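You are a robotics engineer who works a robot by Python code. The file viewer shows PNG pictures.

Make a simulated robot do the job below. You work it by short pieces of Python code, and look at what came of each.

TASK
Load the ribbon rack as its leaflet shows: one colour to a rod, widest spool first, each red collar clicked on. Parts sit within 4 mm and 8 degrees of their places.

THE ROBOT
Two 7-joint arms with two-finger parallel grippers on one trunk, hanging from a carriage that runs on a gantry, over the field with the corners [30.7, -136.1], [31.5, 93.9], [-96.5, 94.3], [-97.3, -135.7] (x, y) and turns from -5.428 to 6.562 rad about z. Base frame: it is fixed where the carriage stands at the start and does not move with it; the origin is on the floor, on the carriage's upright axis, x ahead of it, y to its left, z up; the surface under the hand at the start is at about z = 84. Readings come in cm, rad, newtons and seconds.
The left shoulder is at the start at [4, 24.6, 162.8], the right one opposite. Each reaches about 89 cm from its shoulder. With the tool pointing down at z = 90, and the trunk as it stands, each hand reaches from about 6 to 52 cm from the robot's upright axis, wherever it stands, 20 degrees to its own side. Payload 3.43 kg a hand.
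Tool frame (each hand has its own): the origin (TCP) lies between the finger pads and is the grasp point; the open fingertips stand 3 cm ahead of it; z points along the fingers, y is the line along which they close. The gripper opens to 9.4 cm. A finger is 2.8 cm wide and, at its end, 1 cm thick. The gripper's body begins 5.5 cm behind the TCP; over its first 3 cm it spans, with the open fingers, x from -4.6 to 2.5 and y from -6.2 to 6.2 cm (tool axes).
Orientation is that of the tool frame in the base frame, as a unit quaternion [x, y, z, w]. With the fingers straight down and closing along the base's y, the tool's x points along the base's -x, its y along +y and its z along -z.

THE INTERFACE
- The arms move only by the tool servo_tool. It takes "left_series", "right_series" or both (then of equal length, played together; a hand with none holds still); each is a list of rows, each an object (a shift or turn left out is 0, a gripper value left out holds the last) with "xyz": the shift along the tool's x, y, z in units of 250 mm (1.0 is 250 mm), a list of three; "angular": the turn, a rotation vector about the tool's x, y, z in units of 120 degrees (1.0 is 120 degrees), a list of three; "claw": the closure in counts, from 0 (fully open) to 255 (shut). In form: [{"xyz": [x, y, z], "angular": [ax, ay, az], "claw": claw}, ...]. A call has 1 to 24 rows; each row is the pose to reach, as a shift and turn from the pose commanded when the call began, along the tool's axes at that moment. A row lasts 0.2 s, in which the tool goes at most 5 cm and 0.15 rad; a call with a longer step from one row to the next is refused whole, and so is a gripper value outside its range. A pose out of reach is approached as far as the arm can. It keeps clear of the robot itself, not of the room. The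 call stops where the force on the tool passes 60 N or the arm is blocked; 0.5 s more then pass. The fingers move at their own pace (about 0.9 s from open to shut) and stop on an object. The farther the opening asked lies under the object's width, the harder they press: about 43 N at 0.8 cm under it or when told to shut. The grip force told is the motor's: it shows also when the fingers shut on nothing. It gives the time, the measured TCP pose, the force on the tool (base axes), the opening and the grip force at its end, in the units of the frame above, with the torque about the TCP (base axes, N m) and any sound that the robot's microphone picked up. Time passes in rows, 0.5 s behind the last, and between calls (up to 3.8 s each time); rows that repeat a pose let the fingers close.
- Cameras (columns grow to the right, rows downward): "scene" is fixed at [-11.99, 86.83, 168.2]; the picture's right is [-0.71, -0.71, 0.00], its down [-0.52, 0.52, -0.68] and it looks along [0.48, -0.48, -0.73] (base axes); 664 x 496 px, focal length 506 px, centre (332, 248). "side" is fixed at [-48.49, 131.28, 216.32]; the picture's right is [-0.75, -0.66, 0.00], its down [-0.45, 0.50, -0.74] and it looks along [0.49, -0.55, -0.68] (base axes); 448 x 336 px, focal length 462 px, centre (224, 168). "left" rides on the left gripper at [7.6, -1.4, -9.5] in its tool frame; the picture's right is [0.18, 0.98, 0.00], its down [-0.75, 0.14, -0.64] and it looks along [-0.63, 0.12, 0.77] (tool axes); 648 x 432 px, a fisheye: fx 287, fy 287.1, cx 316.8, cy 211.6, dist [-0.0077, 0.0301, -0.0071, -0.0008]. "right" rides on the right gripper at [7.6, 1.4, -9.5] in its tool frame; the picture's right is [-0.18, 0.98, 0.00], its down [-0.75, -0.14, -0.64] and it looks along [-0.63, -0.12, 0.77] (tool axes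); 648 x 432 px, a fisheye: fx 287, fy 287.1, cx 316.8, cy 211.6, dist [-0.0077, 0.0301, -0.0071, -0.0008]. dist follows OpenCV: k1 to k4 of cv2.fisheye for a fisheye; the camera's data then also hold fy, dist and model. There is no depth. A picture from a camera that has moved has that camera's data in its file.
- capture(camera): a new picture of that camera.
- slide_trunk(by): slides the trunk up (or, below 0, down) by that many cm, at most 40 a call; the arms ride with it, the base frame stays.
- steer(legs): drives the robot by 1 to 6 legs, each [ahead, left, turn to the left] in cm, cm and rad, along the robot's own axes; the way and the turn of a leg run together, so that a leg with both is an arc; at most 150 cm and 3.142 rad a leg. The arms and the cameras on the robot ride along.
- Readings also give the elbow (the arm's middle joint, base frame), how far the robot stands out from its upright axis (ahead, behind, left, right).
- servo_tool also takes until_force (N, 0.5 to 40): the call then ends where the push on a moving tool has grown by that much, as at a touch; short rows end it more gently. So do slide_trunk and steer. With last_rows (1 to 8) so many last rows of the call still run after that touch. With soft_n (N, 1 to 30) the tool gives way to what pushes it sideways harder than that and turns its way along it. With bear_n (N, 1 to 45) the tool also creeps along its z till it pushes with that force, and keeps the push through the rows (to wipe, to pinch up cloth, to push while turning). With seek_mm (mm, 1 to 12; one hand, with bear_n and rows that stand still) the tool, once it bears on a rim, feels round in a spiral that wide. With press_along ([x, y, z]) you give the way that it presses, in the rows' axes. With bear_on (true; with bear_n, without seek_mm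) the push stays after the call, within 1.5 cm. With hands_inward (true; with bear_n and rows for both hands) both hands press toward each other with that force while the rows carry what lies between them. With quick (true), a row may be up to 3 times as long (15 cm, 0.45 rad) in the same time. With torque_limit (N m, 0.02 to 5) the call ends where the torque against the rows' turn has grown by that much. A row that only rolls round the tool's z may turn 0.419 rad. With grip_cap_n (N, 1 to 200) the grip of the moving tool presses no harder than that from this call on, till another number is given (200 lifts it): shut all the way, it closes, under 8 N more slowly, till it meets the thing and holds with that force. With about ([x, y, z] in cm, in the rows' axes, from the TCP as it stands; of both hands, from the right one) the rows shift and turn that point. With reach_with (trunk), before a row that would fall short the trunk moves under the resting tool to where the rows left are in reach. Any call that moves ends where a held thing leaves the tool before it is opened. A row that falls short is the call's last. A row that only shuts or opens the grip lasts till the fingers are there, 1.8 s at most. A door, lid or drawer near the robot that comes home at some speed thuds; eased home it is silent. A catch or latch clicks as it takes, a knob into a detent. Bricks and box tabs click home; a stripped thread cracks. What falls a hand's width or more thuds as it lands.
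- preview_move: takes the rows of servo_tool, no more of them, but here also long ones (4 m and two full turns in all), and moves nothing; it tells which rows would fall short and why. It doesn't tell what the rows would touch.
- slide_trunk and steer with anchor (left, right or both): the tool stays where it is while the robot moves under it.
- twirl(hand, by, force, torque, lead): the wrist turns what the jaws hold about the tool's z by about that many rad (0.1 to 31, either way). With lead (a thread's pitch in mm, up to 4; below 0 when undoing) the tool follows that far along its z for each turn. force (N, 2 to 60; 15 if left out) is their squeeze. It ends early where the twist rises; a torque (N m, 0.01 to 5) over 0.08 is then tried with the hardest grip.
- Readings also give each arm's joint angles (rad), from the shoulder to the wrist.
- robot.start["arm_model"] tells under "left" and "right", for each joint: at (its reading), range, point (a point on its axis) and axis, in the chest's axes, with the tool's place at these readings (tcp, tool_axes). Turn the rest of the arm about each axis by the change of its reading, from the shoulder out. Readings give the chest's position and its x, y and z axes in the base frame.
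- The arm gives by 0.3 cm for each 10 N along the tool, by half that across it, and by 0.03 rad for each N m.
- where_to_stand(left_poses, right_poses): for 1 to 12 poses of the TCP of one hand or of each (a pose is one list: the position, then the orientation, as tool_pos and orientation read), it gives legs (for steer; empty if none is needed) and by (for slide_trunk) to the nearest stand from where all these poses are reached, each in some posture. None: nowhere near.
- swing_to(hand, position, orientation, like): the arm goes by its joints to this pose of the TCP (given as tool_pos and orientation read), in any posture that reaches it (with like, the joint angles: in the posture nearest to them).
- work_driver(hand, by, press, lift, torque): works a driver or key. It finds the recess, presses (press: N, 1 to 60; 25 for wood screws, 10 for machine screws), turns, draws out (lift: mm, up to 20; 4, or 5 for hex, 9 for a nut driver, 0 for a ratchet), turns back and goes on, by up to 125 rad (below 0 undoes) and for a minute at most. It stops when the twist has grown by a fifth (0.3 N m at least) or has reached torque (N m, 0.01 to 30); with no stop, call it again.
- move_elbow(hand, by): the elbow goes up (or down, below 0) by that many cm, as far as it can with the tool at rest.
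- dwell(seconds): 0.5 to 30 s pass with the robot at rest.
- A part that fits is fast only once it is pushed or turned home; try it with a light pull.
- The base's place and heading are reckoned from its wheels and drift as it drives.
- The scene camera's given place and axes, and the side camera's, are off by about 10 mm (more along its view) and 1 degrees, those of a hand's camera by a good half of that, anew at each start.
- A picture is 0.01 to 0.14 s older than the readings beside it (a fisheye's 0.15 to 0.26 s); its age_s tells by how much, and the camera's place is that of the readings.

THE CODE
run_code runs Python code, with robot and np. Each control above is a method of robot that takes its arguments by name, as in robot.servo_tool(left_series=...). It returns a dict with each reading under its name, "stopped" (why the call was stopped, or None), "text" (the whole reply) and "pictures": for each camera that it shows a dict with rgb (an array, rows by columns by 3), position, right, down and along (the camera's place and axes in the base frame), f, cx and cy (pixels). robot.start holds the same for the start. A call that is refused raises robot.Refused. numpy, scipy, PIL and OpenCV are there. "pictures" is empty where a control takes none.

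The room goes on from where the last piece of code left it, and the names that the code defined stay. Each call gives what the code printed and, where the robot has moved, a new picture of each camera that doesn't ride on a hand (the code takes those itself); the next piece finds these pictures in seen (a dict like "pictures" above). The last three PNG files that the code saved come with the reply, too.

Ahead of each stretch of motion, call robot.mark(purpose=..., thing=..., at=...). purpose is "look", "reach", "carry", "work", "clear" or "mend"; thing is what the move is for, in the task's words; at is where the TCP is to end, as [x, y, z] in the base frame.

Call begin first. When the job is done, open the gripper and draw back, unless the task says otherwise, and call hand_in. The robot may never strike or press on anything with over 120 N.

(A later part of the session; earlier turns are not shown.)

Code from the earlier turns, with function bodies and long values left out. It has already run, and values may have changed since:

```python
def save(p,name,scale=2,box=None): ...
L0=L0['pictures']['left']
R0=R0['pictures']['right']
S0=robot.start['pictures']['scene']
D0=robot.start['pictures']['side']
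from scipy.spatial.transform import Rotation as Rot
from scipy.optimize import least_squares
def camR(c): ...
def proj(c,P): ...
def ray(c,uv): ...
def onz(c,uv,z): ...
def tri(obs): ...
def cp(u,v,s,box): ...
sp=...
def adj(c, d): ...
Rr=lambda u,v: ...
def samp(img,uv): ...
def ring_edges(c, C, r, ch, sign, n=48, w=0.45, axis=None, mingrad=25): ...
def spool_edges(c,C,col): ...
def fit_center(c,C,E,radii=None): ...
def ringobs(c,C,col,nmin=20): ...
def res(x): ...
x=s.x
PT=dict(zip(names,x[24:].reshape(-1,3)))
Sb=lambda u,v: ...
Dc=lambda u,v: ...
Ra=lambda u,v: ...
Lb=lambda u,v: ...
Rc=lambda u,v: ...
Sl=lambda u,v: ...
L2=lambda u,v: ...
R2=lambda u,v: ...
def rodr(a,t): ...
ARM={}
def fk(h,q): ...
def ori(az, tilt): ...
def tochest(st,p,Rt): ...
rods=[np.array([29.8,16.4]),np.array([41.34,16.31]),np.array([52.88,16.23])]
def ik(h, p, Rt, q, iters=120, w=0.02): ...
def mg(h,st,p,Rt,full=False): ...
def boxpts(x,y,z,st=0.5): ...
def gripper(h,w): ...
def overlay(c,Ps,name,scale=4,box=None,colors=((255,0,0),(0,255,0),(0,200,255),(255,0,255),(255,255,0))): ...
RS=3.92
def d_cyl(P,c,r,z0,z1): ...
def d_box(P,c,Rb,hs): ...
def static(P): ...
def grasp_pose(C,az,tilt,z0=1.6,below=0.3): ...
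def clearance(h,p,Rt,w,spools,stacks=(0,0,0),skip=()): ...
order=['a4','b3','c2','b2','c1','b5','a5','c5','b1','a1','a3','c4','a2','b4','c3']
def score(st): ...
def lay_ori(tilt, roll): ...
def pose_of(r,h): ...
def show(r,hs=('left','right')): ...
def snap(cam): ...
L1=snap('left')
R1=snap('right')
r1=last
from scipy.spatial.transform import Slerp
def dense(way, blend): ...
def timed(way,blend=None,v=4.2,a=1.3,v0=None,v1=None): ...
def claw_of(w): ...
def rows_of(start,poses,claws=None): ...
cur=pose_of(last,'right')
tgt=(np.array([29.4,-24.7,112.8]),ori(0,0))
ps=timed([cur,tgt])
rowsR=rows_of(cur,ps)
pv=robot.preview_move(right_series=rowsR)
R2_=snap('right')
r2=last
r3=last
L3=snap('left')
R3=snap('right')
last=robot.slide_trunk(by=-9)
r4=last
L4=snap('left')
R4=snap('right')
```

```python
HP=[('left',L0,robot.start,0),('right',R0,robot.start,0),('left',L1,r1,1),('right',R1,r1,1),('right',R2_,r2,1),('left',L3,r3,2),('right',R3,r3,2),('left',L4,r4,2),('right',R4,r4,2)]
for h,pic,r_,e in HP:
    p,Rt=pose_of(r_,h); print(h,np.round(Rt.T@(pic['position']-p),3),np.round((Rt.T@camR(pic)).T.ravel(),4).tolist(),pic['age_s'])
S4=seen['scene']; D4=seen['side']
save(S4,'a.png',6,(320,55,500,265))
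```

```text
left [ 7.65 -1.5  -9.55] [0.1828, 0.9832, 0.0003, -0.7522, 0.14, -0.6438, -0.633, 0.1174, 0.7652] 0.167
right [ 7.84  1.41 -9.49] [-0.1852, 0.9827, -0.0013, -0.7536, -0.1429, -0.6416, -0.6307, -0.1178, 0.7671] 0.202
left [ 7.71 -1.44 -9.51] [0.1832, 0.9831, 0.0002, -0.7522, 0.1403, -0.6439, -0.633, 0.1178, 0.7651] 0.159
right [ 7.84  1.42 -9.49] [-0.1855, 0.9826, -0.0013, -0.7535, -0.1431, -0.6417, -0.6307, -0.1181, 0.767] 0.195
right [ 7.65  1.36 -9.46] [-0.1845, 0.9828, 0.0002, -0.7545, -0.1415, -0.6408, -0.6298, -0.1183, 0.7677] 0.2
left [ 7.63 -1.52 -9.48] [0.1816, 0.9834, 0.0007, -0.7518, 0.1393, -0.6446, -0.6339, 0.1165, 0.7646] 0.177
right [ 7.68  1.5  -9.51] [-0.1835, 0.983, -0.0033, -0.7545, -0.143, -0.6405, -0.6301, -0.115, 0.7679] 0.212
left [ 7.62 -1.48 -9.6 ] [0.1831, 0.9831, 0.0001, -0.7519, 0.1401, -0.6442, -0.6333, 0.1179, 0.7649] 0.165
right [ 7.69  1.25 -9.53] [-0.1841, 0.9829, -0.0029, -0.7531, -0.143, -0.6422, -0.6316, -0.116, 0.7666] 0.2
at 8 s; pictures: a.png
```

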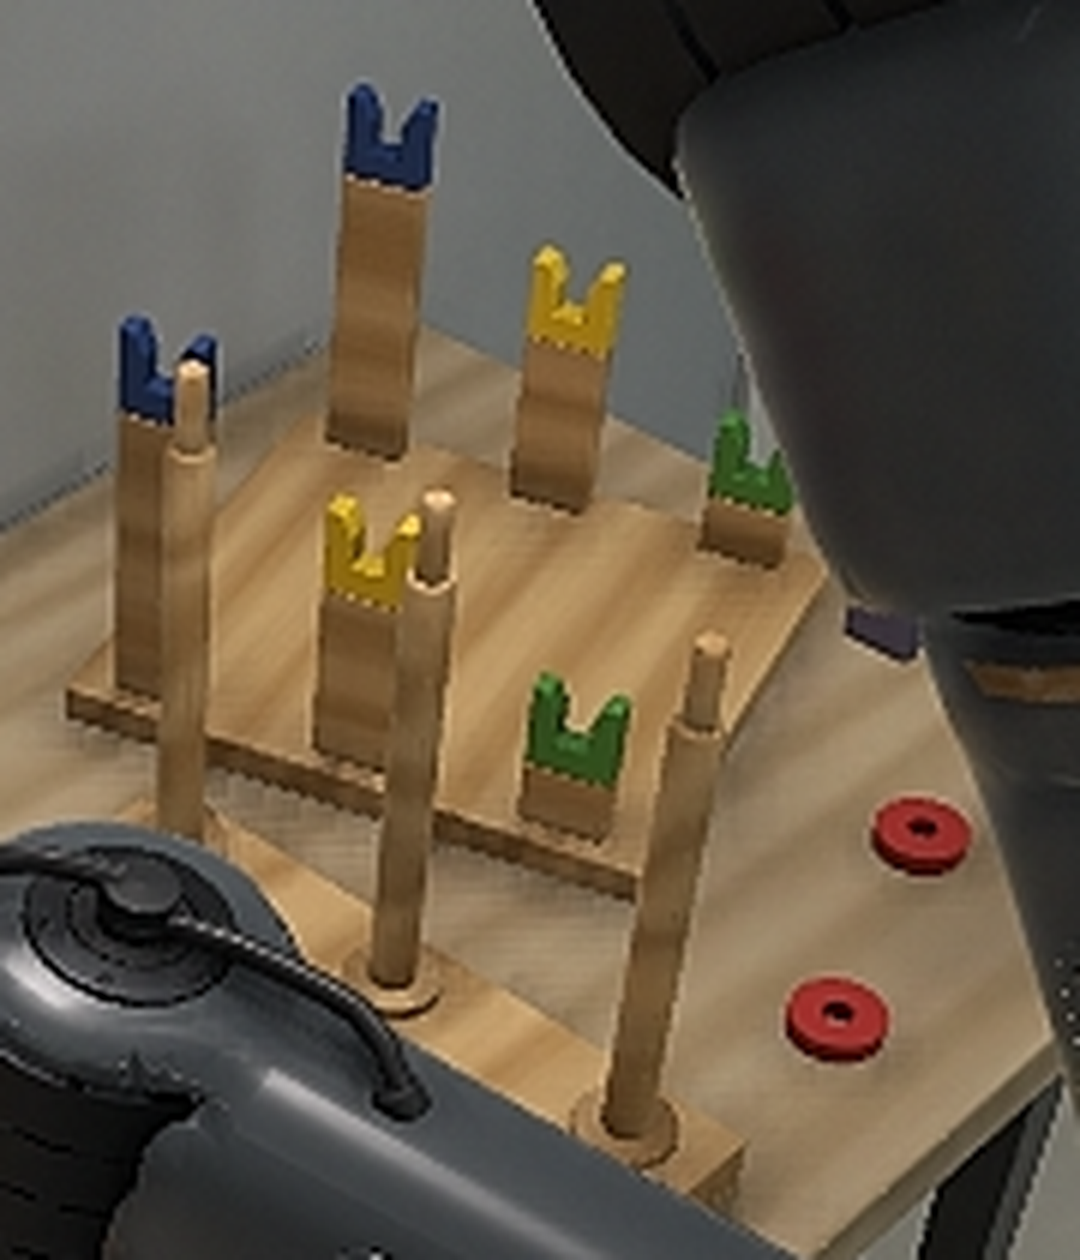

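```python
def nominal(h):
    sg=-1 if h=='left' else 1
    Rn=np.array([[-0.1840*sg,0.9829,0],[-0.7532,-0.141*sg,-0.6425],[-0.6315,-0.1182*sg,0.7663]]).T
    u,s_,vt=np.linalg.svd(Rn); return np.array([7.66,1.43*sg,-9.52]),u@vt
NOM={h:nominal(h) for h in ('left','right')}
def toolpose(h,pic,r_):
    # mean of the two noisy readings of the tool pose
    p,Rt=pose_of(r_,h); t,Rn=NOM[h]; R2=camR(pic)@Rn.T
    Rm=Rot.from_rotvec((Rot.from_matrix(R2@Rt.T)).as_rotvec()*0.6).as_matrix()@Rt
    return (p*0.6+0.4*(pic['position']-R2@t)),Rm
CAL=dict(left=np.zeros(6),right=np.zeros(6),S=x[:6].copy(),D=x[6:12].copy(),e0=np.zeros(3),e1=np.zeros(3))
VIEWS=[]
def add_view(h,pic,r_=None,epoch=2,name=None):
    v=dict(h=h,pic=pic,e=epoch,obs={},d=np.zeros(6),name=name or 'v%d'%len(VIEWS))
    if h in NOM: v['tool']=toolpose(h,pic,r_)
    VIEWS.append(v); return v
def vtool(v,cal=None,d=None):
    cal=cal or CAL; d=v['d'] if d is None else d
    p,Rt=v['tool']; p=p+d[:3]; Rt=Rot.from_rotvec(d[3:]).as_matrix()@Rt
    if v['e']<2:
        e=cal['e%d'%v['e']]; Rz=Rot.from_euler('z',e[2]).as_matrix(); p=Rz@p+[e[0],e[1],0]; Rt=Rz@Rt
    return p,Rt
def cam_at(h,pic,p,Rt,cal=None):
    cal=cal or CAL; t,Rn=NOM[h]; m=cal[h]; o=dict(pic); o['position']=p+Rt@(t+m[:3]); o['right'],o['down'],o['along']=(Rt@Rot.from_rotvec(m[3:]).as_matrix()@Rn).T; return o
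def vcam(v,cal=None,d=None):
    cal=cal or CAL
    if v['h'] in NOM: return cam_at(v['h'],v['pic'],*vtool(v,cal,d),cal)
    return adj(v['pic'],cal[v['h']])
CAL['left'][:3]=ori(0,0).T@x[12:15]; CAL['left'][3:]=ori(0,0).T@x[15:18]; CAL['right'][:3]=ori(0,0).T@x[18:21]; CAL['right'][3:]=ori(0,0).T@x[21:24]
vS=add_view('S',S0,name='S0'); vD=add_view('D',D0,name='D0'); vS4=add_view('S',S4,name='S4')
VN={}
for (h,pic,r_,e),n in zip(HP,['L0','R0','L1','R1','R2','L3','R3','L4','R4']): VN[n]=add_view(h,pic,r_,e,n)
ontable=list(order)
def auto_spools(v,keys=None,verbose=False,nmin=70):
    c=vcam(v); got=[]
    for k in (keys or ontable):
        C=PT[k].copy(); uv=proj(c,C)[0]; d=C-c['position']
        if not(10<uv[0]<c['rgb'].shape[1]-10 and 10<uv[1]<c['rgb'].shape[0]-10) or -d[2]/np.linalg.norm(d)<0.3: continue
        o=None
        try:
            o=ringobs(c,C,sp[k][0],12)
            if o: o=ringobs(c,o['Q'],sp[k][0],12)
        except Exception as ex: o=None
        if o and o['n']>=nmin and o['e']<0.035 and abs(o['rm']-2.69)<0.1:
            v['obs'][k]=(o['uv'],(0.12 if o['n']>90 else 0.25)); got.append(k)
            if verbose: print('  ',v['name'],k,o['n'],np.round(o['Q']-C,2),round(o['rm'],3),round(o['e'],3))
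    return got
def bundle(verbose=True,fixed=()):
    cnt={}
    for v in VIEWS:
        for k in v['obs']: cnt[k]=cnt.get(k,0)+1
    nm=sorted(k for k in cnt if cnt[k]>=2); hv=[v for v in VIEWS if v['h'] in NOM and v['obs']]
    for k in nm:
        if k not in PT: PT[k]=tri([(vcam(v),v['obs'][k][0]) for v in VIEWS if k in v['obs']])[0]
    keys=['left','right','S','D','e0','e1']; sg={'left':[.5]*3+[.01]*3,'right':[.5]*3+[.01]*3,'S':[1.2]*3+[.02]*3,'D':[1.2]*3+[.02]*3,'e0':[.4,.4,.006],'e1':[.4,.4,.006]}
    x0=np.concatenate([CAL[k] for k in keys]+[v['d'] for v in hv]+[PT[k] for k in nm]); o1=30; o2=o1+6*len(hv); idx={k:i for i,k in enumerate(nm)}
    def unpack(x): return dict(left=x[:6],right=x[6:12],S=x[12:18],D=x[18:24],e0=x[24:27],e1=x[27:30]),x[o1:o2].reshape(-1,6),x[o2:].reshape(-1,3)
    pre=[(v,[idx[k] for k in v['obs'] if k in idx],np.array([v['obs'][k][0] for k in v['obs'] if k in idx]),np.array([v['obs'][k][1] for k in v['obs'] if k in idx])) for v in VIEWS if any(k in idx for k in v['obs'])]
    hi={id(v):i for i,v in enumerate(hv)}
    def f(x):
        cal,dd,P=unpack(x); r=[]
        for v,ii,uv,s_ in pre:
            c=vcam(v,cal,dd[hi[id(v)]] if id(v) in hi else None); r.append(((proj(c,P[ii])-uv)/s_[:,None]).ravel())
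        r+=[cal[k]/sg[k] for k in keys]; r.append((dd/np.array([.04]*3+[.0009]*3)).ravel()); r.append((cal['e0']-cal['e1'])/[.15,.15,.003])
        return np.concatenate(r)
    s=least_squares(f,x0,x_scale='jac'); cal,dd,P=unpack(s.x); CAL.update({k:cal[k].copy() for k in keys})
    for v,d in zip(hv,dd): v['d']=d.copy()
    for k,p in zip(nm,P): PT[k]=p.copy()
    sd=np.sqrt(np.diag(np.linalg.inv(s.jac.T@s.jac))); global SD; SD={k:sd[o2+3*i:o2+3*i+3] for k,i in idx.items()}
    if verbose:
        for i,k in enumerate(keys[:4]): print(k,CAL[k][:3],np.rad2deg(CAL[k][3:]),'sd',sd[6*i:6*i+3],np.rad2deg(sd[6*i+3:6*i+6]))
        print('e',CAL['e0']*[1,1,57.3],CAL['e1']*[1,1,57.3],'cost',round(2*s.cost,1),'dof',len(s.fun)-len(x0))
        for v,ii,uv,s_ in pre:
            e=proj(vcam(v),P[ii])-uv; bad=[(nm[i],np.round(q,1).tolist()) for i,q,z in zip(ii,e,s_) if np.abs(q).max()>2.5*z]
            if verbose==2 or bad: print(' ',v['name'],len(ii),'rms %.2f'%e.std(),np.round(v['d']*[1,1,1,57.3,57.3,57.3],2),bad)
for v in VIEWS: print(v['name'],auto_spools(v))
bundle(2)
for v in VIEWS: auto_spools(v)
bundle(2)
for k in order: print(k,PT[k],SD[k])
```

```text
S0 ['a4', 'b3', 'c2', 'b2', 'c1', 'b5', 'a5', 'c5', 'b1', 'a1', 'a3', 'c4', 'a2', 'b4', 'c3']
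D0 ['a4', 'b3', 'c2', 'b2', 'c1', 'b5', 'a5', 'c5', 'b1', 'a1', 'a3', 'c4', 'b4', 'c3']
S4 ['a4', 'b5', 'a5', 'c5', 'a3', 'c4', 'a2']
L0 ['a4', 'b3', 'c2', 'b2', 'c1', 'b5', 'a5', 'c5', 'b1', 'a1', 'a3', 'a2', 'b4', 'c3']
R0 ['c2', 'c1', 'c3']
L1 ['a4', 'b3', 'c2', 'b2', 'b5', 'a5', 'b1', 'a1', 'a3', 'a2', 'b4', 'c3']
R1 ['c2', 'c1', 'c4', 'c3']
R2 ['c2', 'c1', 'b1']
L3 ['a4', 'b3', 'b2', 'c1', 'b5', 'a5', 'c5', 'b1', 'a1', 'a3', 'c4', 'a2', 'b4']
R3 ['b3', 'c2', 'b1', 'a1', 'c4', 'a2', 'c3']
L4 ['a4', 'b2', 'c1', 'b5', 'a5', 'c5', 'b1', 'a1', 'a3', 'c4', 'a2', 'b4']
R4 ['c2', 'b1', 'a1']
left [ 0.55 -0.22 -0.38] [ 0.3  -0.36  0.78] sd [0.33 0.33 0.33] [0.1  0.21 0.12]
right [-0.4   0.17  0.5 ] [-0.2   0.04 -0.45] sd [0.34 0.34 0.34] [0.14 0.21 0.13]
S [0.25 0.36 0.23] [-0.44 -0.87 -0.45] sd [0.37 0.36 0.38] [0.12 0.21 0.13]
D [0.71 0.48 0.06] [-0.8  -0.21 -0.27] sd [0.52 0.48 0.59] [0.14 0.23 0.14]
e [-0.02  0.06 -0.  ] [0.05 0.2  0.01] cost 78.5 dof 172
  S0 15 rms 0.02 [0. 0. 0. 0. 0. 0.] []
  D0 14 rms 0.02 [0. 0. 0. 0. 0. 0.] []
  S4 7 rms 0.02 [0. 0. 0. 0. 0. 0.] []
  L0 14 rms 0.03 [-0.04 -0.01 -0.01  0.01  0.03 -0.02] []
  R0 3 rms 0.03 [ 0.03  0.01  0.01  0.01 -0.03 -0.01] []
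  L1 12 rms 0.02 [-0.02 -0.02 -0.02 -0.01  0.02 -0.04] []
  R1 4 rms 0.06 [-0.04  0.01  0.01  0.03  0.03  0.04] []
  R2 3 rms 0.05 [ 0.06  0.03  0.07  0.13 -0.07 -0.08] []
  L3 13 rms 0.03 [ 0.05 -0.03 -0.05 -0.05 -0.01  0.06] []
  R3 7 rms 0.03 [-0.02 -0.08 -0.07 -0.14  0.02  0.01] []
  L4 12 rms 0.02 [ 0.    0.07  0.08  0.04 -0.04 -0.  ] []
  R4 3 rms 0.08 [-0.04  0.04 -0.03 -0.02  0.05  0.05] []
left [ 0.55 -0.22 -0.38] [ 0.3  -0.36  0.78] sd [0.33 0.33 0.33] [0.1  0.21 0.12]
right [-0.4   0.17  0.5 ] [-0.2   0.04 -0.45] sd [0.34 0.34 0.34] [0.14 0.21 0.13]
S [0.25 0.37 0.23] [-0.44 -0.87 -0.45] sd [0.37 0.36 0.38] [0.12 0.21 0.13]
D [0.71 0.48 0.06] [-0.8  -0.21 -0.27] sd [0.52 0.48 0.59] [0.14 0.23 0.14]
e [-0.02  0.05 -0.  ] [0.05 0.2  0.01] cost 79.1 dof 172
  S0 15 rms 0.02 [0. 0. 0. 0. 0. 0.] []
  D0 14 rms 0.02 [0. 0. 0. 0. 0. 0.] []
  S4 7 rms 0.02 [0. 0. 0. 0. 0. 0.] []
  L0 14 rms 0.03 [-0.04 -0.01 -0.01  0.01  0.03 -0.02] []
  R0 3 rms 0.03 [ 0.03  0.01  0.01  0.01 -0.03 -0.01] []
  L1 12 rms 0.02 [-0.02 -0.02 -0.02 -0.01  0.02 -0.04] []
  R1 4 rms 0.07 [-0.04  0.01  0.01  0.03  0.03  0.04] []
  R2 3 rms 0.05 [ 0.06  0.03  0.07  0.13 -0.07 -0.08] []
  L3 13 rms 0.03 [ 0.05 -0.03 -0.05 -0.05 -0.01  0.06] []
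  R3 7 rms 0.03 [-0.02 -0.08 -0.07 -0.15  0.02  0.01] []
  L4 12 rms 0.02 [ 0.    0.06  0.08  0.04 -0.04 -0.  ] []
  R4 3 rms 0.08 [-0.04  0.04 -0.03 -0.02  0.05  0.05] []
a4 [28.63 57.96 89.78] [0.36 0.34 0.35]
b3 [38.6  47.88 89.78] [0.36 0.34 0.36]
c2 [48.58 37.8  89.77] [0.36 0.35 0.37]
b2 [38.55 37.86 88.57] [0.36 0.34 0.36]
c1 [49.41 25.55 88.56] [0.36 0.34 0.38]
b5 [38.69 67.91 88.6 ] [0.37 0.35 0.36]
a5 [28.84 70.05 87.59] [0.37 0.34 0.36]
c5 [49.56 71.69 87.62] [0.37 0.35 0.38]
b1 [38.59 26.77 87.54] [0.36 0.34 0.36]
a1 [28.5  27.9  86.72] [0.36 0.34 0.35]
a3 [28.58 47.94 86.76] [0.36 0.34 0.35]
c4 [49.27 59.23 86.78] [0.37 0.35 0.38]
a2 [28.33 37.92 86.04] [0.36 0.34 0.35]
b4 [38.65 57.9  86.08] [0.37 0.34 0.36]
c3 [50.58 48.15 86.06] [0.37 0.35 0.38]
at 8 s; pictures: none, as the robot has not moved
```

```python
def tool_cam(h,pic): return cam_at(h,pic,np.zeros(3),np.eye(3))
def line(a,b,n=40): return np.linspace(a,b,n)
def finger_wire(w):
    o=[]
    for s_ in (1,-1):
        y=s_*w/2; y2=s_*(w/2+1)
        o+=[line([1.4,y,-5],[1.4,y,3],60),line([-1.4,y,-5],[-1.4,y,3],60),line([-1.4,y,3],[1.4,y,3],20),line([1.4,y,3],[1.4,y2,3],8),line([1.4,y2,3],[1.4,y2,0.6],15)]
    return np.vstack(o)
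def bright(pic,g=0.55):
    o=dict(pic); o['rgb']=(255*(pic['rgb']/255.)**g).astype(np.uint8); return o
overlay(bright(tool_cam('left',L4)),[finger_wire(9.4)],'a.png',4,(140,130,500,320))
overlay(bright(tool_cam('right',R4)),[finger_wire(9.42)],'b.png',4,(130,130,500,320))
```

```text
at 8 s; pictures: a.png, b.png
```

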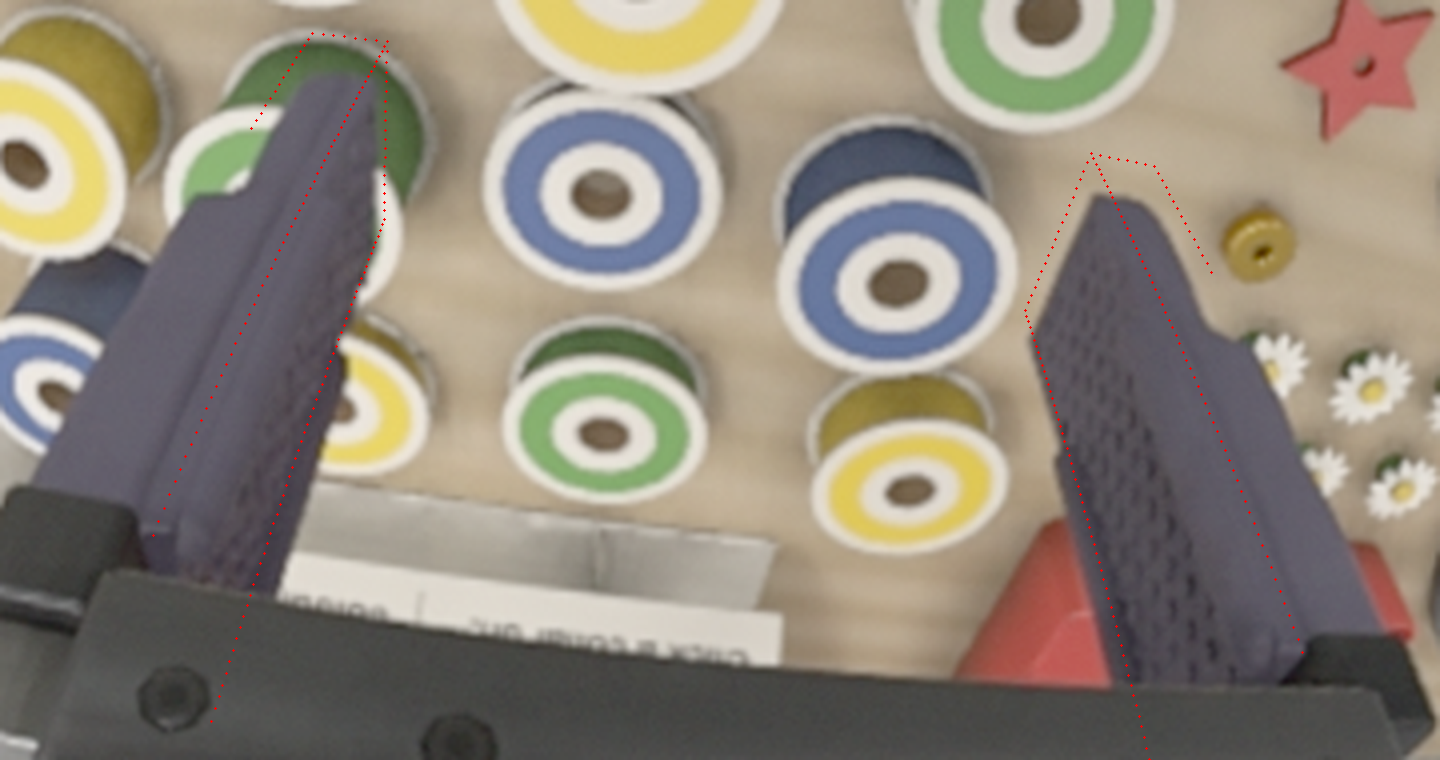

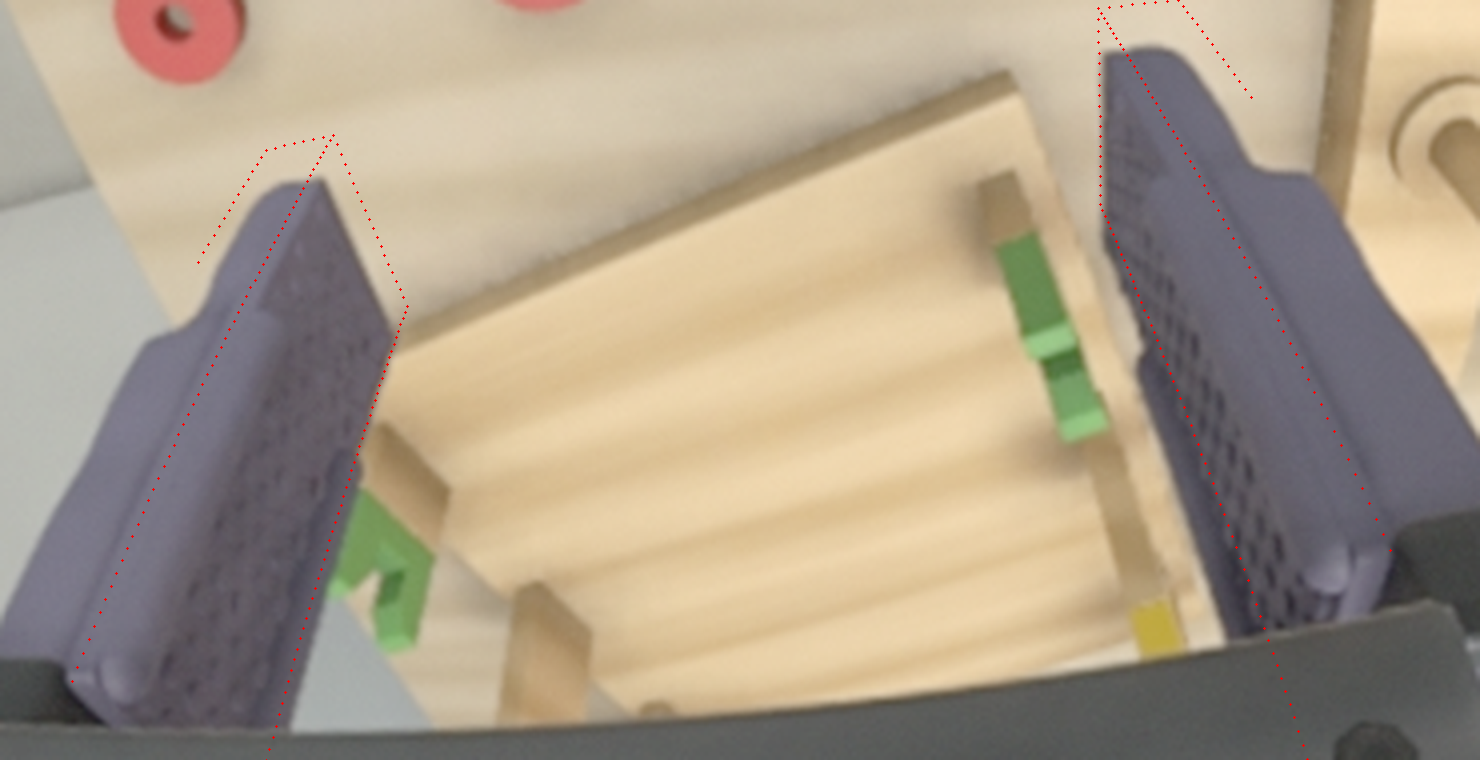

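```python
TIPS={'left':[cp(376,78,4,(140,130)),cp(381,243,4,(140,130)),cp(1096,197,4,(140,130)),cp(1032,338,4,(140,130))],
      'right':[cp(324,181,4,(130,130)),cp(393,330,4,(130,130)),cp(1105,54,4,(130,130)),cp(1104,226,4,(130,130))]}
for h,pic in (('left',L4),('right',R4)):
    c=tool_cam(h,pic)
    for uv,y in zip(TIPS[h],(-4.7,-4.7,4.7,4.7)):
        d=ray(c,uv)[0]; print(h,'on y plane',c['position']+d*(y-c['position'][1])/d[1])
    def f(p):
        cc=dict(c); cc['position']=c['position']+p[:3]; a=p[3]
        return (proj(cc,[[a,-4.7,3],[-a,-4.7,3],[a,4.7,3],[-a,4.7,3]])-np.array(TIPS[h])).ravel()
    s=least_squares(f,[0,0,0,1.2]); print(h,s.x,s.fun,'-> mount err',CAL[h][:3]+s.x[:3])
```

```text
left on y plane [ 1.17 -4.7   2.43]
left on y plane [-1.64 -4.7   2.77]
left on y plane [1.11 4.7  2.36]
left on y plane [-1.45  4.7   2.42]
left [ 0.17 -0.03  0.54  1.28] [ 0.6   0.9  -0.84  0.47 -0.01 -1.02  0.28 -0.4 ] -> mount err [ 0.72 -0.25  0.16]
right on y plane [ 1.17 -4.7   2.28]
right on y plane [-1.26 -4.7   2.31]
right on y plane [0.96 4.7  2.69]
right on y plane [-1.57  4.7   2.76]
right [0.12 0.07 0.57 1.21] [ 0.12 -0.12 -0.17 -0.11 -0.15  0.06  0.2   0.17] -> mount err [-0.28  0.24  1.07]
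at 8 s; pictures: none, as the robot has not moved
```

```python
import inspect
PRI={'left':(np.array([0.72,-0.25,-0.1]),np.array([.12,.08,.35])),'right':(np.array([-0.28,0.24,0.8]),np.array([.12,.08,.35]))}
def bundle(verbose=True):
    cnt={}
    for v in VIEWS:
        for k in v['obs']: cnt[k]=cnt.get(k,0)+1
    nm=sorted(k for k in cnt if cnt[k]>=2); hv=[v for v in VIEWS if v['h'] in NOM and v['obs']]
    for k in nm:
        if k not in PT: PT[k]=tri([(vcam(v),v['obs'][k][0]) for v in VIEWS if k in v['obs']])[0]
    keys=['left','right','S','D','e0','e1']; sg={'left':[1.]*3+[.01]*3,'right':[1.]*3+[.01]*3,'S':[1.2]*3+[.02]*3,'D':[1.2]*3+[.02]*3,'e0':[.4,.4,.006],'e1':[.4,.4,.006]}
    x0=np.concatenate([CAL[k] for k in keys]+[v['d'] for v in hv]+[PT[k] for k in nm]); o1=30; o2=o1+6*len(hv); idx={k:i for i,k in enumerate(nm)}
    def unpack(x): return dict(left=x[:6],right=x[6:12],S=x[12:18],D=x[18:24],e0=x[24:27],e1=x[27:30]),x[o1:o2].reshape(-1,6),x[o2:].reshape(-1,3)
    pre=[(v,[idx[k] for k in v['obs'] if k in idx],np.array([v['obs'][k][0] for k in v['obs'] if k in idx]),np.array([v['obs'][k][1] for k in v['obs'] if k in idx])) for v in VIEWS if any(k in idx for k in v['obs'])]
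    hi={id(v):i for i,v in enumerate(hv)}
    def f(x):
        cal,dd,P=unpack(x); r=[]
        for v,ii,uv,s_ in pre:
            c=vcam(v,cal,dd[hi[id(v)]] if id(v) in hi else None); r.append(((proj(c,P[ii])-uv)/s_[:,None]).ravel())
        r+=[cal[k]/sg[k] for k in keys]; r.append((dd/np.array([.05]*3+[.0012]*3)).ravel()); r.append((cal['e0']-cal['e1'])/[.15,.15,.003])
        r+=[(cal[h][:3]-PRI[h][0])/PRI[h][1] for h in PRI]
        return np.concatenate(r)
    s=least_squares(f,x0,x_scale='jac',max_nfev=8); cal,dd,P=unpack(s.x); CAL.update({k:cal[k].copy() for k in keys})
    for v,d in zip(hv,dd): v['d']=d.copy()
    for k,p in zip(nm,P): PT[k]=p.copy()
    sd=np.sqrt(np.diag(np.linalg.inv(s.jac.T@s.jac))); global SD; SD={k:sd[o2+3*i:o2+3*i+3] for k,i in idx.items()}
    if verbose:
        for i,k in enumerate(keys[:2]): print(k,CAL[k][:3],np.rad2deg(CAL[k][3:]),'sd',sd[6*i:6*i+3],np.rad2deg(sd[6*i+3:6*i+6]))
        print('e',CAL['e0']*[1,1,57.3],CAL['e1']*[1,1,57.3],'cost',round(2*s.cost,1),'dof',len(s.fun)-len(x0))
        for v,ii,uv,s_ in pre:
            e=proj(vcam(v),P[ii])-uv; bad=[(nm[i],np.round(q,1).tolist()) for i,q,z in zip(ii,e,s_) if np.abs(q).max()>2.5*z]
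            if verbose==2 or bad or v is VIEWS[-1]: print(' ',v['name'],len(ii),'rms %.2f'%e.std(),np.round(v['d']*[1,1,1,57.3,57.3,57.3],2),bad)
bundle(); print(PT['a4'],SD['a4'])
def check_path(h,poses,w,spools,stacks=(0,0,0),skip=(),held=None):
    worst=[]
    for i,(p,Rt) in enumerate(poses):
        d,k=clearance(h,p,Rt,w,spools,stacks,skip); worst.append((round(float(d),1),k,i))
    return sorted(worst)[:3]
def go(h,way,blend=None,claws=None,v=4.2,a=1.3,v0=None,v1=None,dry=False,extra=0,**kw):
    global last
    cur=pose_of(last,h); ps=timed([cur]+list(way),blend,v,a,v0,v1); ps+= [ps[-1]]*extra
    cl={(i if i>=0 else len(ps)+i):c for i,c in (claws or {}).items()}
    rows=rows_of(cur,ps,cl)
    if dry:
        print(len(rows),'rows;',robot.preview_move(**{h+'_series':rows[:24]})['text']); return ps
    assert len(rows)<=24,len(rows)
    last=robot.servo_tool(**{h+'_series':rows},**kw); p,Rt=pose_of(last,h)
    show(last,(h,)); print('  off',np.round(p-way[-1][0],2),np.round(np.rad2deg(Rot.from_matrix(Rt@way[-1][1].T).as_rotvec()),2)); return last
g=grasp_pose(PT['a4'],-50,45); pre=(g[0]+[0,0,8],g[1])
ps=go('left',[pre],dry=True); print(check_path('left',ps,9.4,order))
```

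```text
left [ 0.72 -0.23 -0.13] [ 0.28 -0.3   0.71] sd [0.1  0.07 0.23] [0.11 0.23 0.12]
right [-0.28  0.22  0.77] [-0.19  0.1  -0.51] sd [0.1  0.07 0.24] [0.15 0.22 0.12]
e [0.   0.05 0.  ] [0.06 0.19 0.01] cost 52.7 dof 178
  R4 3 rms 0.06 [-0.04  0.04 -0.03 -0.02  0.05  0.05] []
[28.42 57.97 89.53] [0.17 0.1  0.26]
13 rows; left hand would fall short: row 3, 5, 6, 7, 8, 9, 10, 11, 12, 13 (row 3: the arm would meet the robot's body; short by 0.8 cm and 0.087 rad; another posture of the arm reaches the last pose; with reach_with the robot looks for a place from which the rows are in reach)
[(5.8, 'a4', 12), (5.9, 'a4', 11), (6.2, 'a4', 10)]
at 8 s; pictures: scene, side
```

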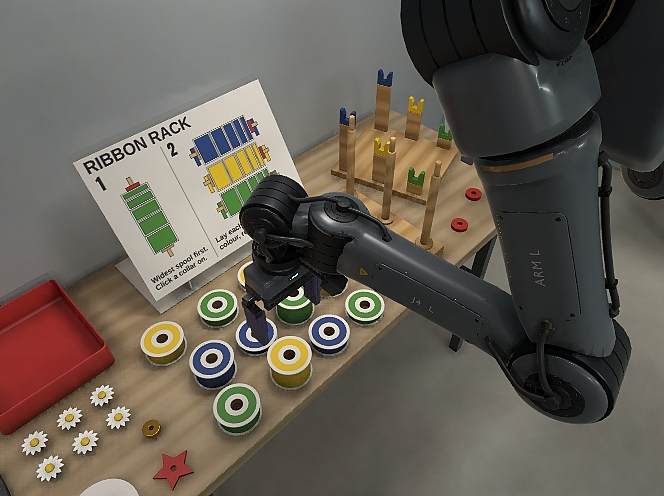

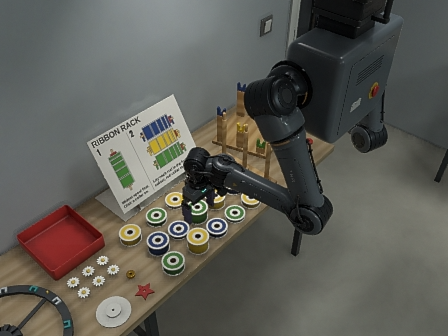

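```python
ST=(2.0,27.95,0,153.88)
def family(h,p,Rt,j2s=(0.0,0.3,0.6,0.9,1.2,1.5)):
    pc,Rc_=tochest(ST,p,Rt); lo,hi=ARM[h]['rng'].T; out=[]
    for j2 in j2s:
        def f(u):
            q=np.r_[u[0],j2,u[1:]]; P,Q,_,_=fk(h,q); return np.r_[(P-pc)/30,Rot.from_matrix(Q@Rc_.T).as_rotvec()]
        best=None
        for s0 in ([0,-0.5,1.7,0,-0.8,0],[0,0.3,1.7,0,-0.8,0]):
            s=least_squares(f,s0,bounds=(np.delete(lo,1),np.delete(hi,1)),max_nfev=60)
            if best is None or s.cost<best.cost: best=s
            if s.cost<1e-6: break
        if best.cost<1e-5:
            q=np.r_[best.x[0],j2,best.x[1:]]; out.append(q); print('   ',np.round(q,2),'elbow',np.round(fk(h,q)[2][3]+[ST[0],ST[1],ST[3]],0))
    return out
for n,(p,Rt) in {'pre a4':pre,'a4':g,'rod2 hi':grasp_pose(np.r_[rods[1],116.5],-60,45),'rod2 lo':grasp_pose(np.r_[rods[1],93],-60,45),'rod1 hi':grasp_pose(np.r_[rods[0],116.5],-55,45),'rod3 lo':grasp_pose(np.r_[rods[2],93],-60,45),'c5':grasp_pose(PT['c5'],-45,45)}.items():
    print(n); family('left',p,Rt,(-0.2,0.0,0.2,0.4,0.6,0.8,1.0))
```

```text
pre a4
    [-0.55  0.2   0.52  1.74 -1.24 -0.31 -0.11] elbow [ -9.  61. 124.]
    [-0.65  0.4   0.33  1.78 -1.01 -0.17  0.  ] elbow [-10.  67. 127.]
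    [-0.7   0.6   0.16  1.81 -0.78 -0.07  0.12] elbow [-10.  72. 131.]
    [-0.72  0.8  -0.02  1.83 -0.55  0.01  0.25] elbow [ -7.  77. 134.]
    [-0.68  1.   -0.25  1.85 -0.31  0.06  0.39] elbow [ -4.  81. 137.]
a4
    [-0.33  0.    0.76  1.36 -1.33 -0.51 -0.53] elbow [ -3.  55. 121.]
    [-0.45  0.2   0.45  1.42 -1.12 -0.26 -0.36] elbow [ -6.  61. 123.]
    [-0.52  0.4   0.19  1.47 -0.9  -0.08 -0.19] elbow [ -7.  66. 126.]
    [-0.54  0.6  -0.05  1.51 -0.67  0.05 -0.  ] elbow [ -6.  72. 128.]
    [-0.5   0.8  -0.34  1.54 -0.4   0.14  0.2 ] elbow [ -3.  76. 131.]
    [-0.3   1.   -0.78  1.55 -0.08  0.18  0.44] elbow [  2.  80. 134.]
rod2 hi
    [-0.11 -0.2  -0.41  1.95 -0.81 -1.2   0.13] elbow [  5.  45. 121.]
    [ 0.06  0.   -0.55  1.94 -0.9  -1.1   0.5 ] elbow [ 11.  51. 120.]
    [ 0.27  0.2  -0.78  1.95 -0.88 -0.98  0.82] elbow [ 17.  57. 122.]
    [ 0.69  0.4  -1.24  1.96 -0.71 -0.81  1.21] elbow [ 27.  63. 130.]
rod2 lo
    [-0.12 -0.2  -0.33  1.29 -0.38 -0.62 -0.48] elbow [  5.  45. 121.]
    [-0.    0.   -0.63  1.29 -0.34 -0.53 -0.13] elbow [  9.  51. 120.]
    [ 0.25  0.2  -1.09  1.3  -0.22 -0.43  0.34] elbow [ 16.  57. 122.]
rod1 hi
    [-0.59 -0.2  -0.79  2.21  0.38 -1.11 -0.94] elbow [-10.  44. 125.]
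    [-0.41  0.   -0.87  2.21  0.32 -1.13 -0.6 ] elbow [ -6.  50. 122.]
    [-0.18  0.2  -1.    2.22  0.18 -1.16 -0.16] elbow [  2.  57. 120.]
    [ 0.24  0.4  -1.27  2.22 -0.1  -1.16  0.56] elbow [ 15.  63. 123.]
rod3 lo
    [ 0.28 -0.2  -0.33  0.86 -0.44 -0.51 -0.35] elbow [ 18.  45. 123.]
    [ 0.45  0.   -0.88  0.87 -0.41 -0.3   0.22] elbow [ 22.  50. 124.]
c5
    [ 0.47  0.2   1.46  0.5  -0.52 -1.16 -1.69] elbow [ 21.  62. 125.]
    [ 0.45  0.4   1.19  0.16 -0.73 -0.88 -1.42] elbow [ 20.  68. 127.]
    [ 0.52  0.6  -0.85  0.28 -0.71  0.62  0.1 ] elbow [ 22.  70. 130.]
at 8 s; pictures: none, as the robot has not moved
```

```python
def fkw(h,q):
    P,Q,pts,_=fk(h,q); return P+[ST[0],ST[1],ST[3]],Q
qa=np.array(last['left_joint angles']); qb=family('left',*pre,(0.5,))[0]
ps=[fkw('left',qa+(qb-qa)*t) for t in np.linspace(0,1,15)]
print(np.array([p for p,_ in ps])); print(check_path('left',ps,9.4,order))
```

```text
[-0.68  0.5   0.24  1.8  -0.9  -0.11  0.06] elbow [-10.  69. 129.]
[[ 25.02  59.66 108.02]
 [ 26.41  61.43 106.88]
 [ 27.85  62.83 105.86]
 [ 29.28  63.84 104.93]
 [ 30.62  64.45 104.04]
 [ 31.8   64.68 103.17]
 [ 32.73  64.56 102.31]
 [ 33.35  64.15 101.45]
 [ 33.63  63.51 100.62]
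 [ 33.52  62.71  99.85]
 [ 33.03  61.83  99.17]
 [ 32.15  60.93  98.64]
 [ 30.93  60.1   98.29]
 [ 29.42  59.38  98.19]
 [ 27.69  58.84  98.36]]
[(4.7, 'a4', 11), (4.7, 'a4', 12), (5.0, 'a4', 10)]
at 8 s; pictures: none, as the robot has not moved
```

```python
def quat(Rt): return [float(v) for v in Rot.from_matrix(Rt).as_quat()]
def fl(p): return [round(float(v),2) for v in p]
robot.mark(purpose='reach',thing='widest yellow spool',at=fl(g[0]))
last=robot.swing_to(hand='left',position=fl(pre[0]),orientation=quat(pre[1]),like=[float(v) for v in qb]); show(last,('left',))
p,Rt=pose_of(last,'left'); print(p-pre[0],np.rad2deg(Rot.from_matrix(Rt@pre[1].T).as_rotvec()))
L5=snap('left'); v5=add_view('left',L5,last,name='L5'); print(auto_spools(v5,verbose=True,nmin=50))
a_=np.linspace(0,2*np.pi,60); circ=lambda C,r: np.array(C)+np.c_[r*np.cos(a_),r*np.sin(a_),0*a_]
overlay(vcam(v5),[np.vstack([circ(PT[k],RS) for k in ontable])],'a.png',2)
```

```text
t 10.7 stopped None chest [2.02, 27.9, 153.84]
  left [27.61, 58.87, 98.4] [0.389, 0.837, -0.162, 0.349] F [0.6, -0.5, 0.7] M [-0.03, 0.01, -0.01] w 9.4 g 0.1 q [-0.686, 0.503, 0.244, 1.799, -0.892, -0.108, 0.065]
[-0.08  0.03  0.04] [-0.19 -0.18  0.15]
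   L5 a4 96 [ 0.04 -0.47  0.  ] 2.749 0.008
   L5 b3 96 [ 0.23 -0.72  0.  ] 2.73 0.026
   L5 b5 96 [ 0.22 -0.26  0.  ] 2.748 0.012
   L5 c5 96 [ 0.37 -0.2   0.  ] 2.712 0.02
   L5 a3 90 [-0.01 -0.61  0.  ] 2.737 0.016
   L5 c4 96 [ 0.36 -0.44  0.  ] 2.727 0.021
   L5 a2 96 [-0.04 -0.78  0.  ] 2.717 0.021
   L5 b4 75 [ 0.15 -0.43  0.  ] 2.736 0.016
   L5 c3 89 [ 0.36 -0.66  0.  ] 2.701 0.021
['a4', 'b3', 'b5', 'c5', 'a3', 'c4', 'a2', 'b4', 'c3']
at 11 s; pictures: scene, side, a.png
```

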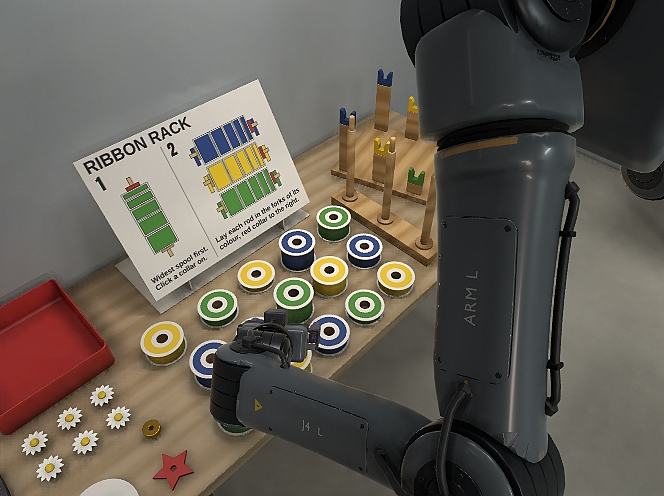

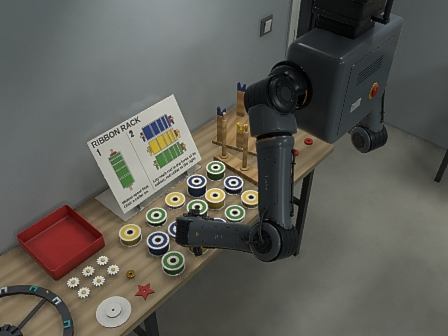

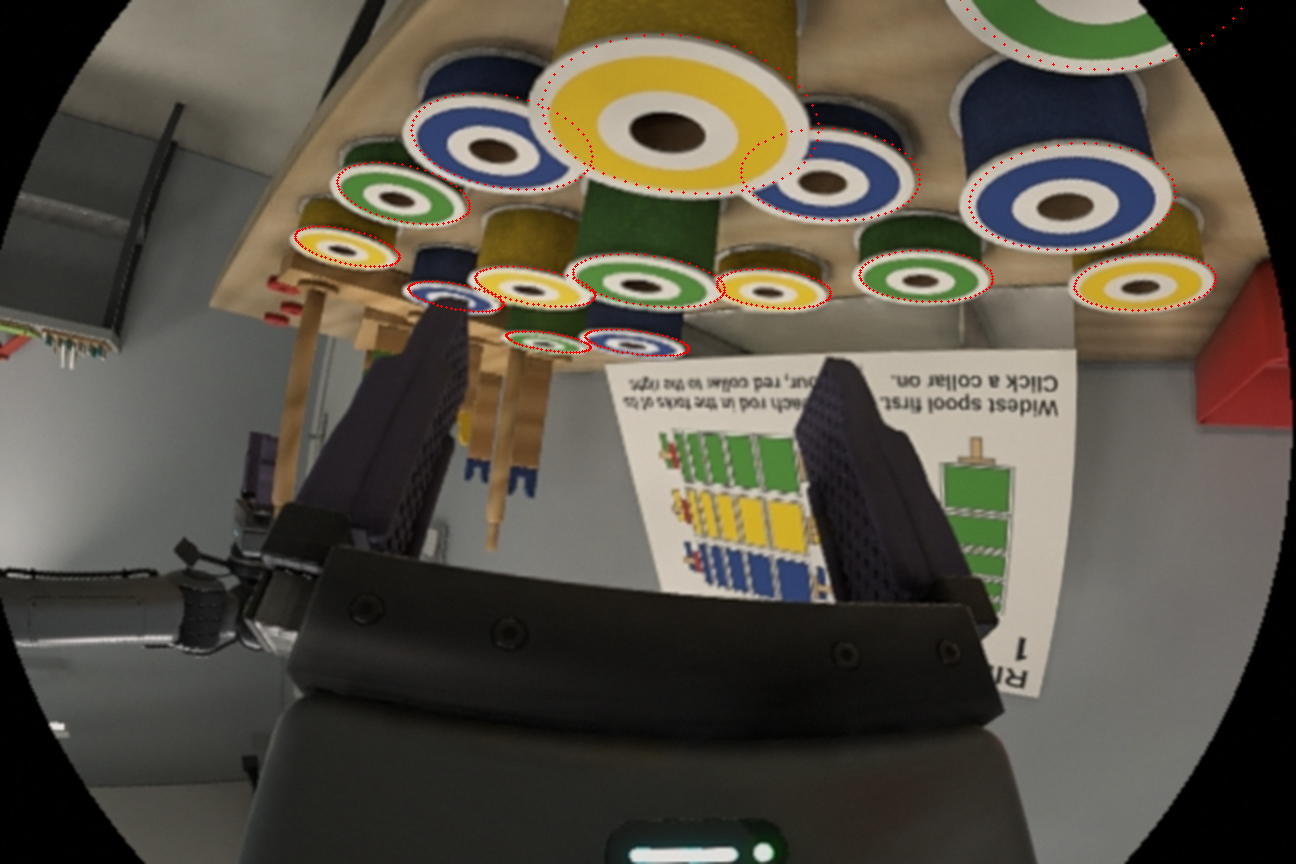

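```python
bundle(); auto_spools(v5,verbose=True,nmin=50); bundle()
for k in order: print(k,PT[k],SD[k])
c=vcam(v5)
for k in ('a4','b5'):
    E=ring_edges(c,PT[k],3.8,(0,0,1),-1,72,0.35,mingrad=50); rr=np.linalg.norm(onz(c,E,PT[k][2])[:,:2]-PT[k][:2],axis=1); print(k,len(E),np.percentile(rr,[10,50,90]))
c=vcam(VN['L4'])
for k in ('a4','a5','a3'):
    E=ring_edges(c,PT[k],3.8,(0,0,1),-1,72,0.35,mingrad=50); rr=np.linalg.norm(onz(c,E,PT[k][2])[:,:2]-PT[k][:2],axis=1); print(k,len(E),np.percentile(rr,[10,50,90]))
save(L5,'a.png',5,(200,0,460,120))
```

```text
left [ 0.89 -0.2  -0.32] [ 0.21 -0.1   0.62] sd [0.06 0.07 0.12] [0.07 0.12 0.1 ]
right [-0.2   0.22  0.69] [-0.33  0.33 -0.65] sd [0.1  0.07 0.14] [0.11 0.13 0.1 ]
e [ 0.03  0.04 -0.  ] [0.09 0.17 0.01] cost 63.1 dof 196
  L5 9 rms 0.05 [ 0.04  0.04 -0.   -0.01  0.    0.03] []
   L5 a4 96 [0. 0. 0.] 2.68 0.009
   L5 b3 96 [-0.02  0.    0.  ] 2.665 0.025
   L5 b5 96 [0. 0. 0.] 2.686 0.014
   L5 c5 96 [0.   0.01 0.  ] 2.664 0.022
   L5 a3 89 [ 0.01 -0.    0.  ] 2.679 0.016
   L5 c4 96 [ 0.01 -0.01  0.  ] 2.671 0.022
   L5 a2 96 [ 0. -0.  0.] 2.662 0.021
   L5 b4 75 [0.01 0.   0.  ] 2.68 0.016
   L5 c3 91 [ 0.03 -0.03  0.  ] 2.661 0.022
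left [ 0.89 -0.2  -0.32] [ 0.21 -0.09  0.62] sd [0.06 0.07 0.12] [0.07 0.12 0.1 ]
right [-0.2   0.22  0.7 ] [-0.33  0.32 -0.66] sd [0.1  0.07 0.14] [0.11 0.13 0.1 ]
e [ 0.03  0.03 -0.  ] [0.09 0.17 0.01] cost 63.6 dof 196
  L5 9 rms 0.04 [ 0.03  0.04 -0.   -0.01  0.01  0.04] []
a4 [28.1  58.04 89.72] [0.07 0.08 0.1 ]
b3 [38.08 47.98 89.66] [0.07 0.08 0.1 ]
c2 [48.08 37.95 89.6 ] [0.07 0.08 0.1 ]
b2 [38.07 37.98 88.42] [0.07 0.08 0.1 ]
c1 [48.95 25.71 88.35] [0.08 0.08 0.11]
b5 [38.11 68.   88.53] [0.08 0.1  0.11]
a5 [28.27 70.12 87.56] [0.08 0.1  0.11]
c5 [48.94 71.8  87.51] [0.09 0.11 0.11]
b1 [38.13 26.91 87.38] [0.07 0.08 0.1 ]
a1 [28.04 28.01 86.61] [0.06 0.07 0.1 ]
a3 [28.07 48.04 86.69] [0.07 0.08 0.1 ]
c4 [48.68 59.36 86.66] [0.08 0.1  0.11]
a2 [27.84 38.02 85.94] [0.06 0.08 0.1 ]
b4 [38.09 58.   85.99] [0.08 0.09 0.11]
c3 [50.01 48.29 85.92] [0.08 0.09 0.11]
a4 61 [3.96 4.   4.03]
b5 72 [3.94 4.   4.03]
a4 68 [3.97 3.99 4.01]
a5 71 [3.96 3.99 4.03]
a3 72 [3.97 3.98 4.02]
at 11 s; pictures: a.png
```

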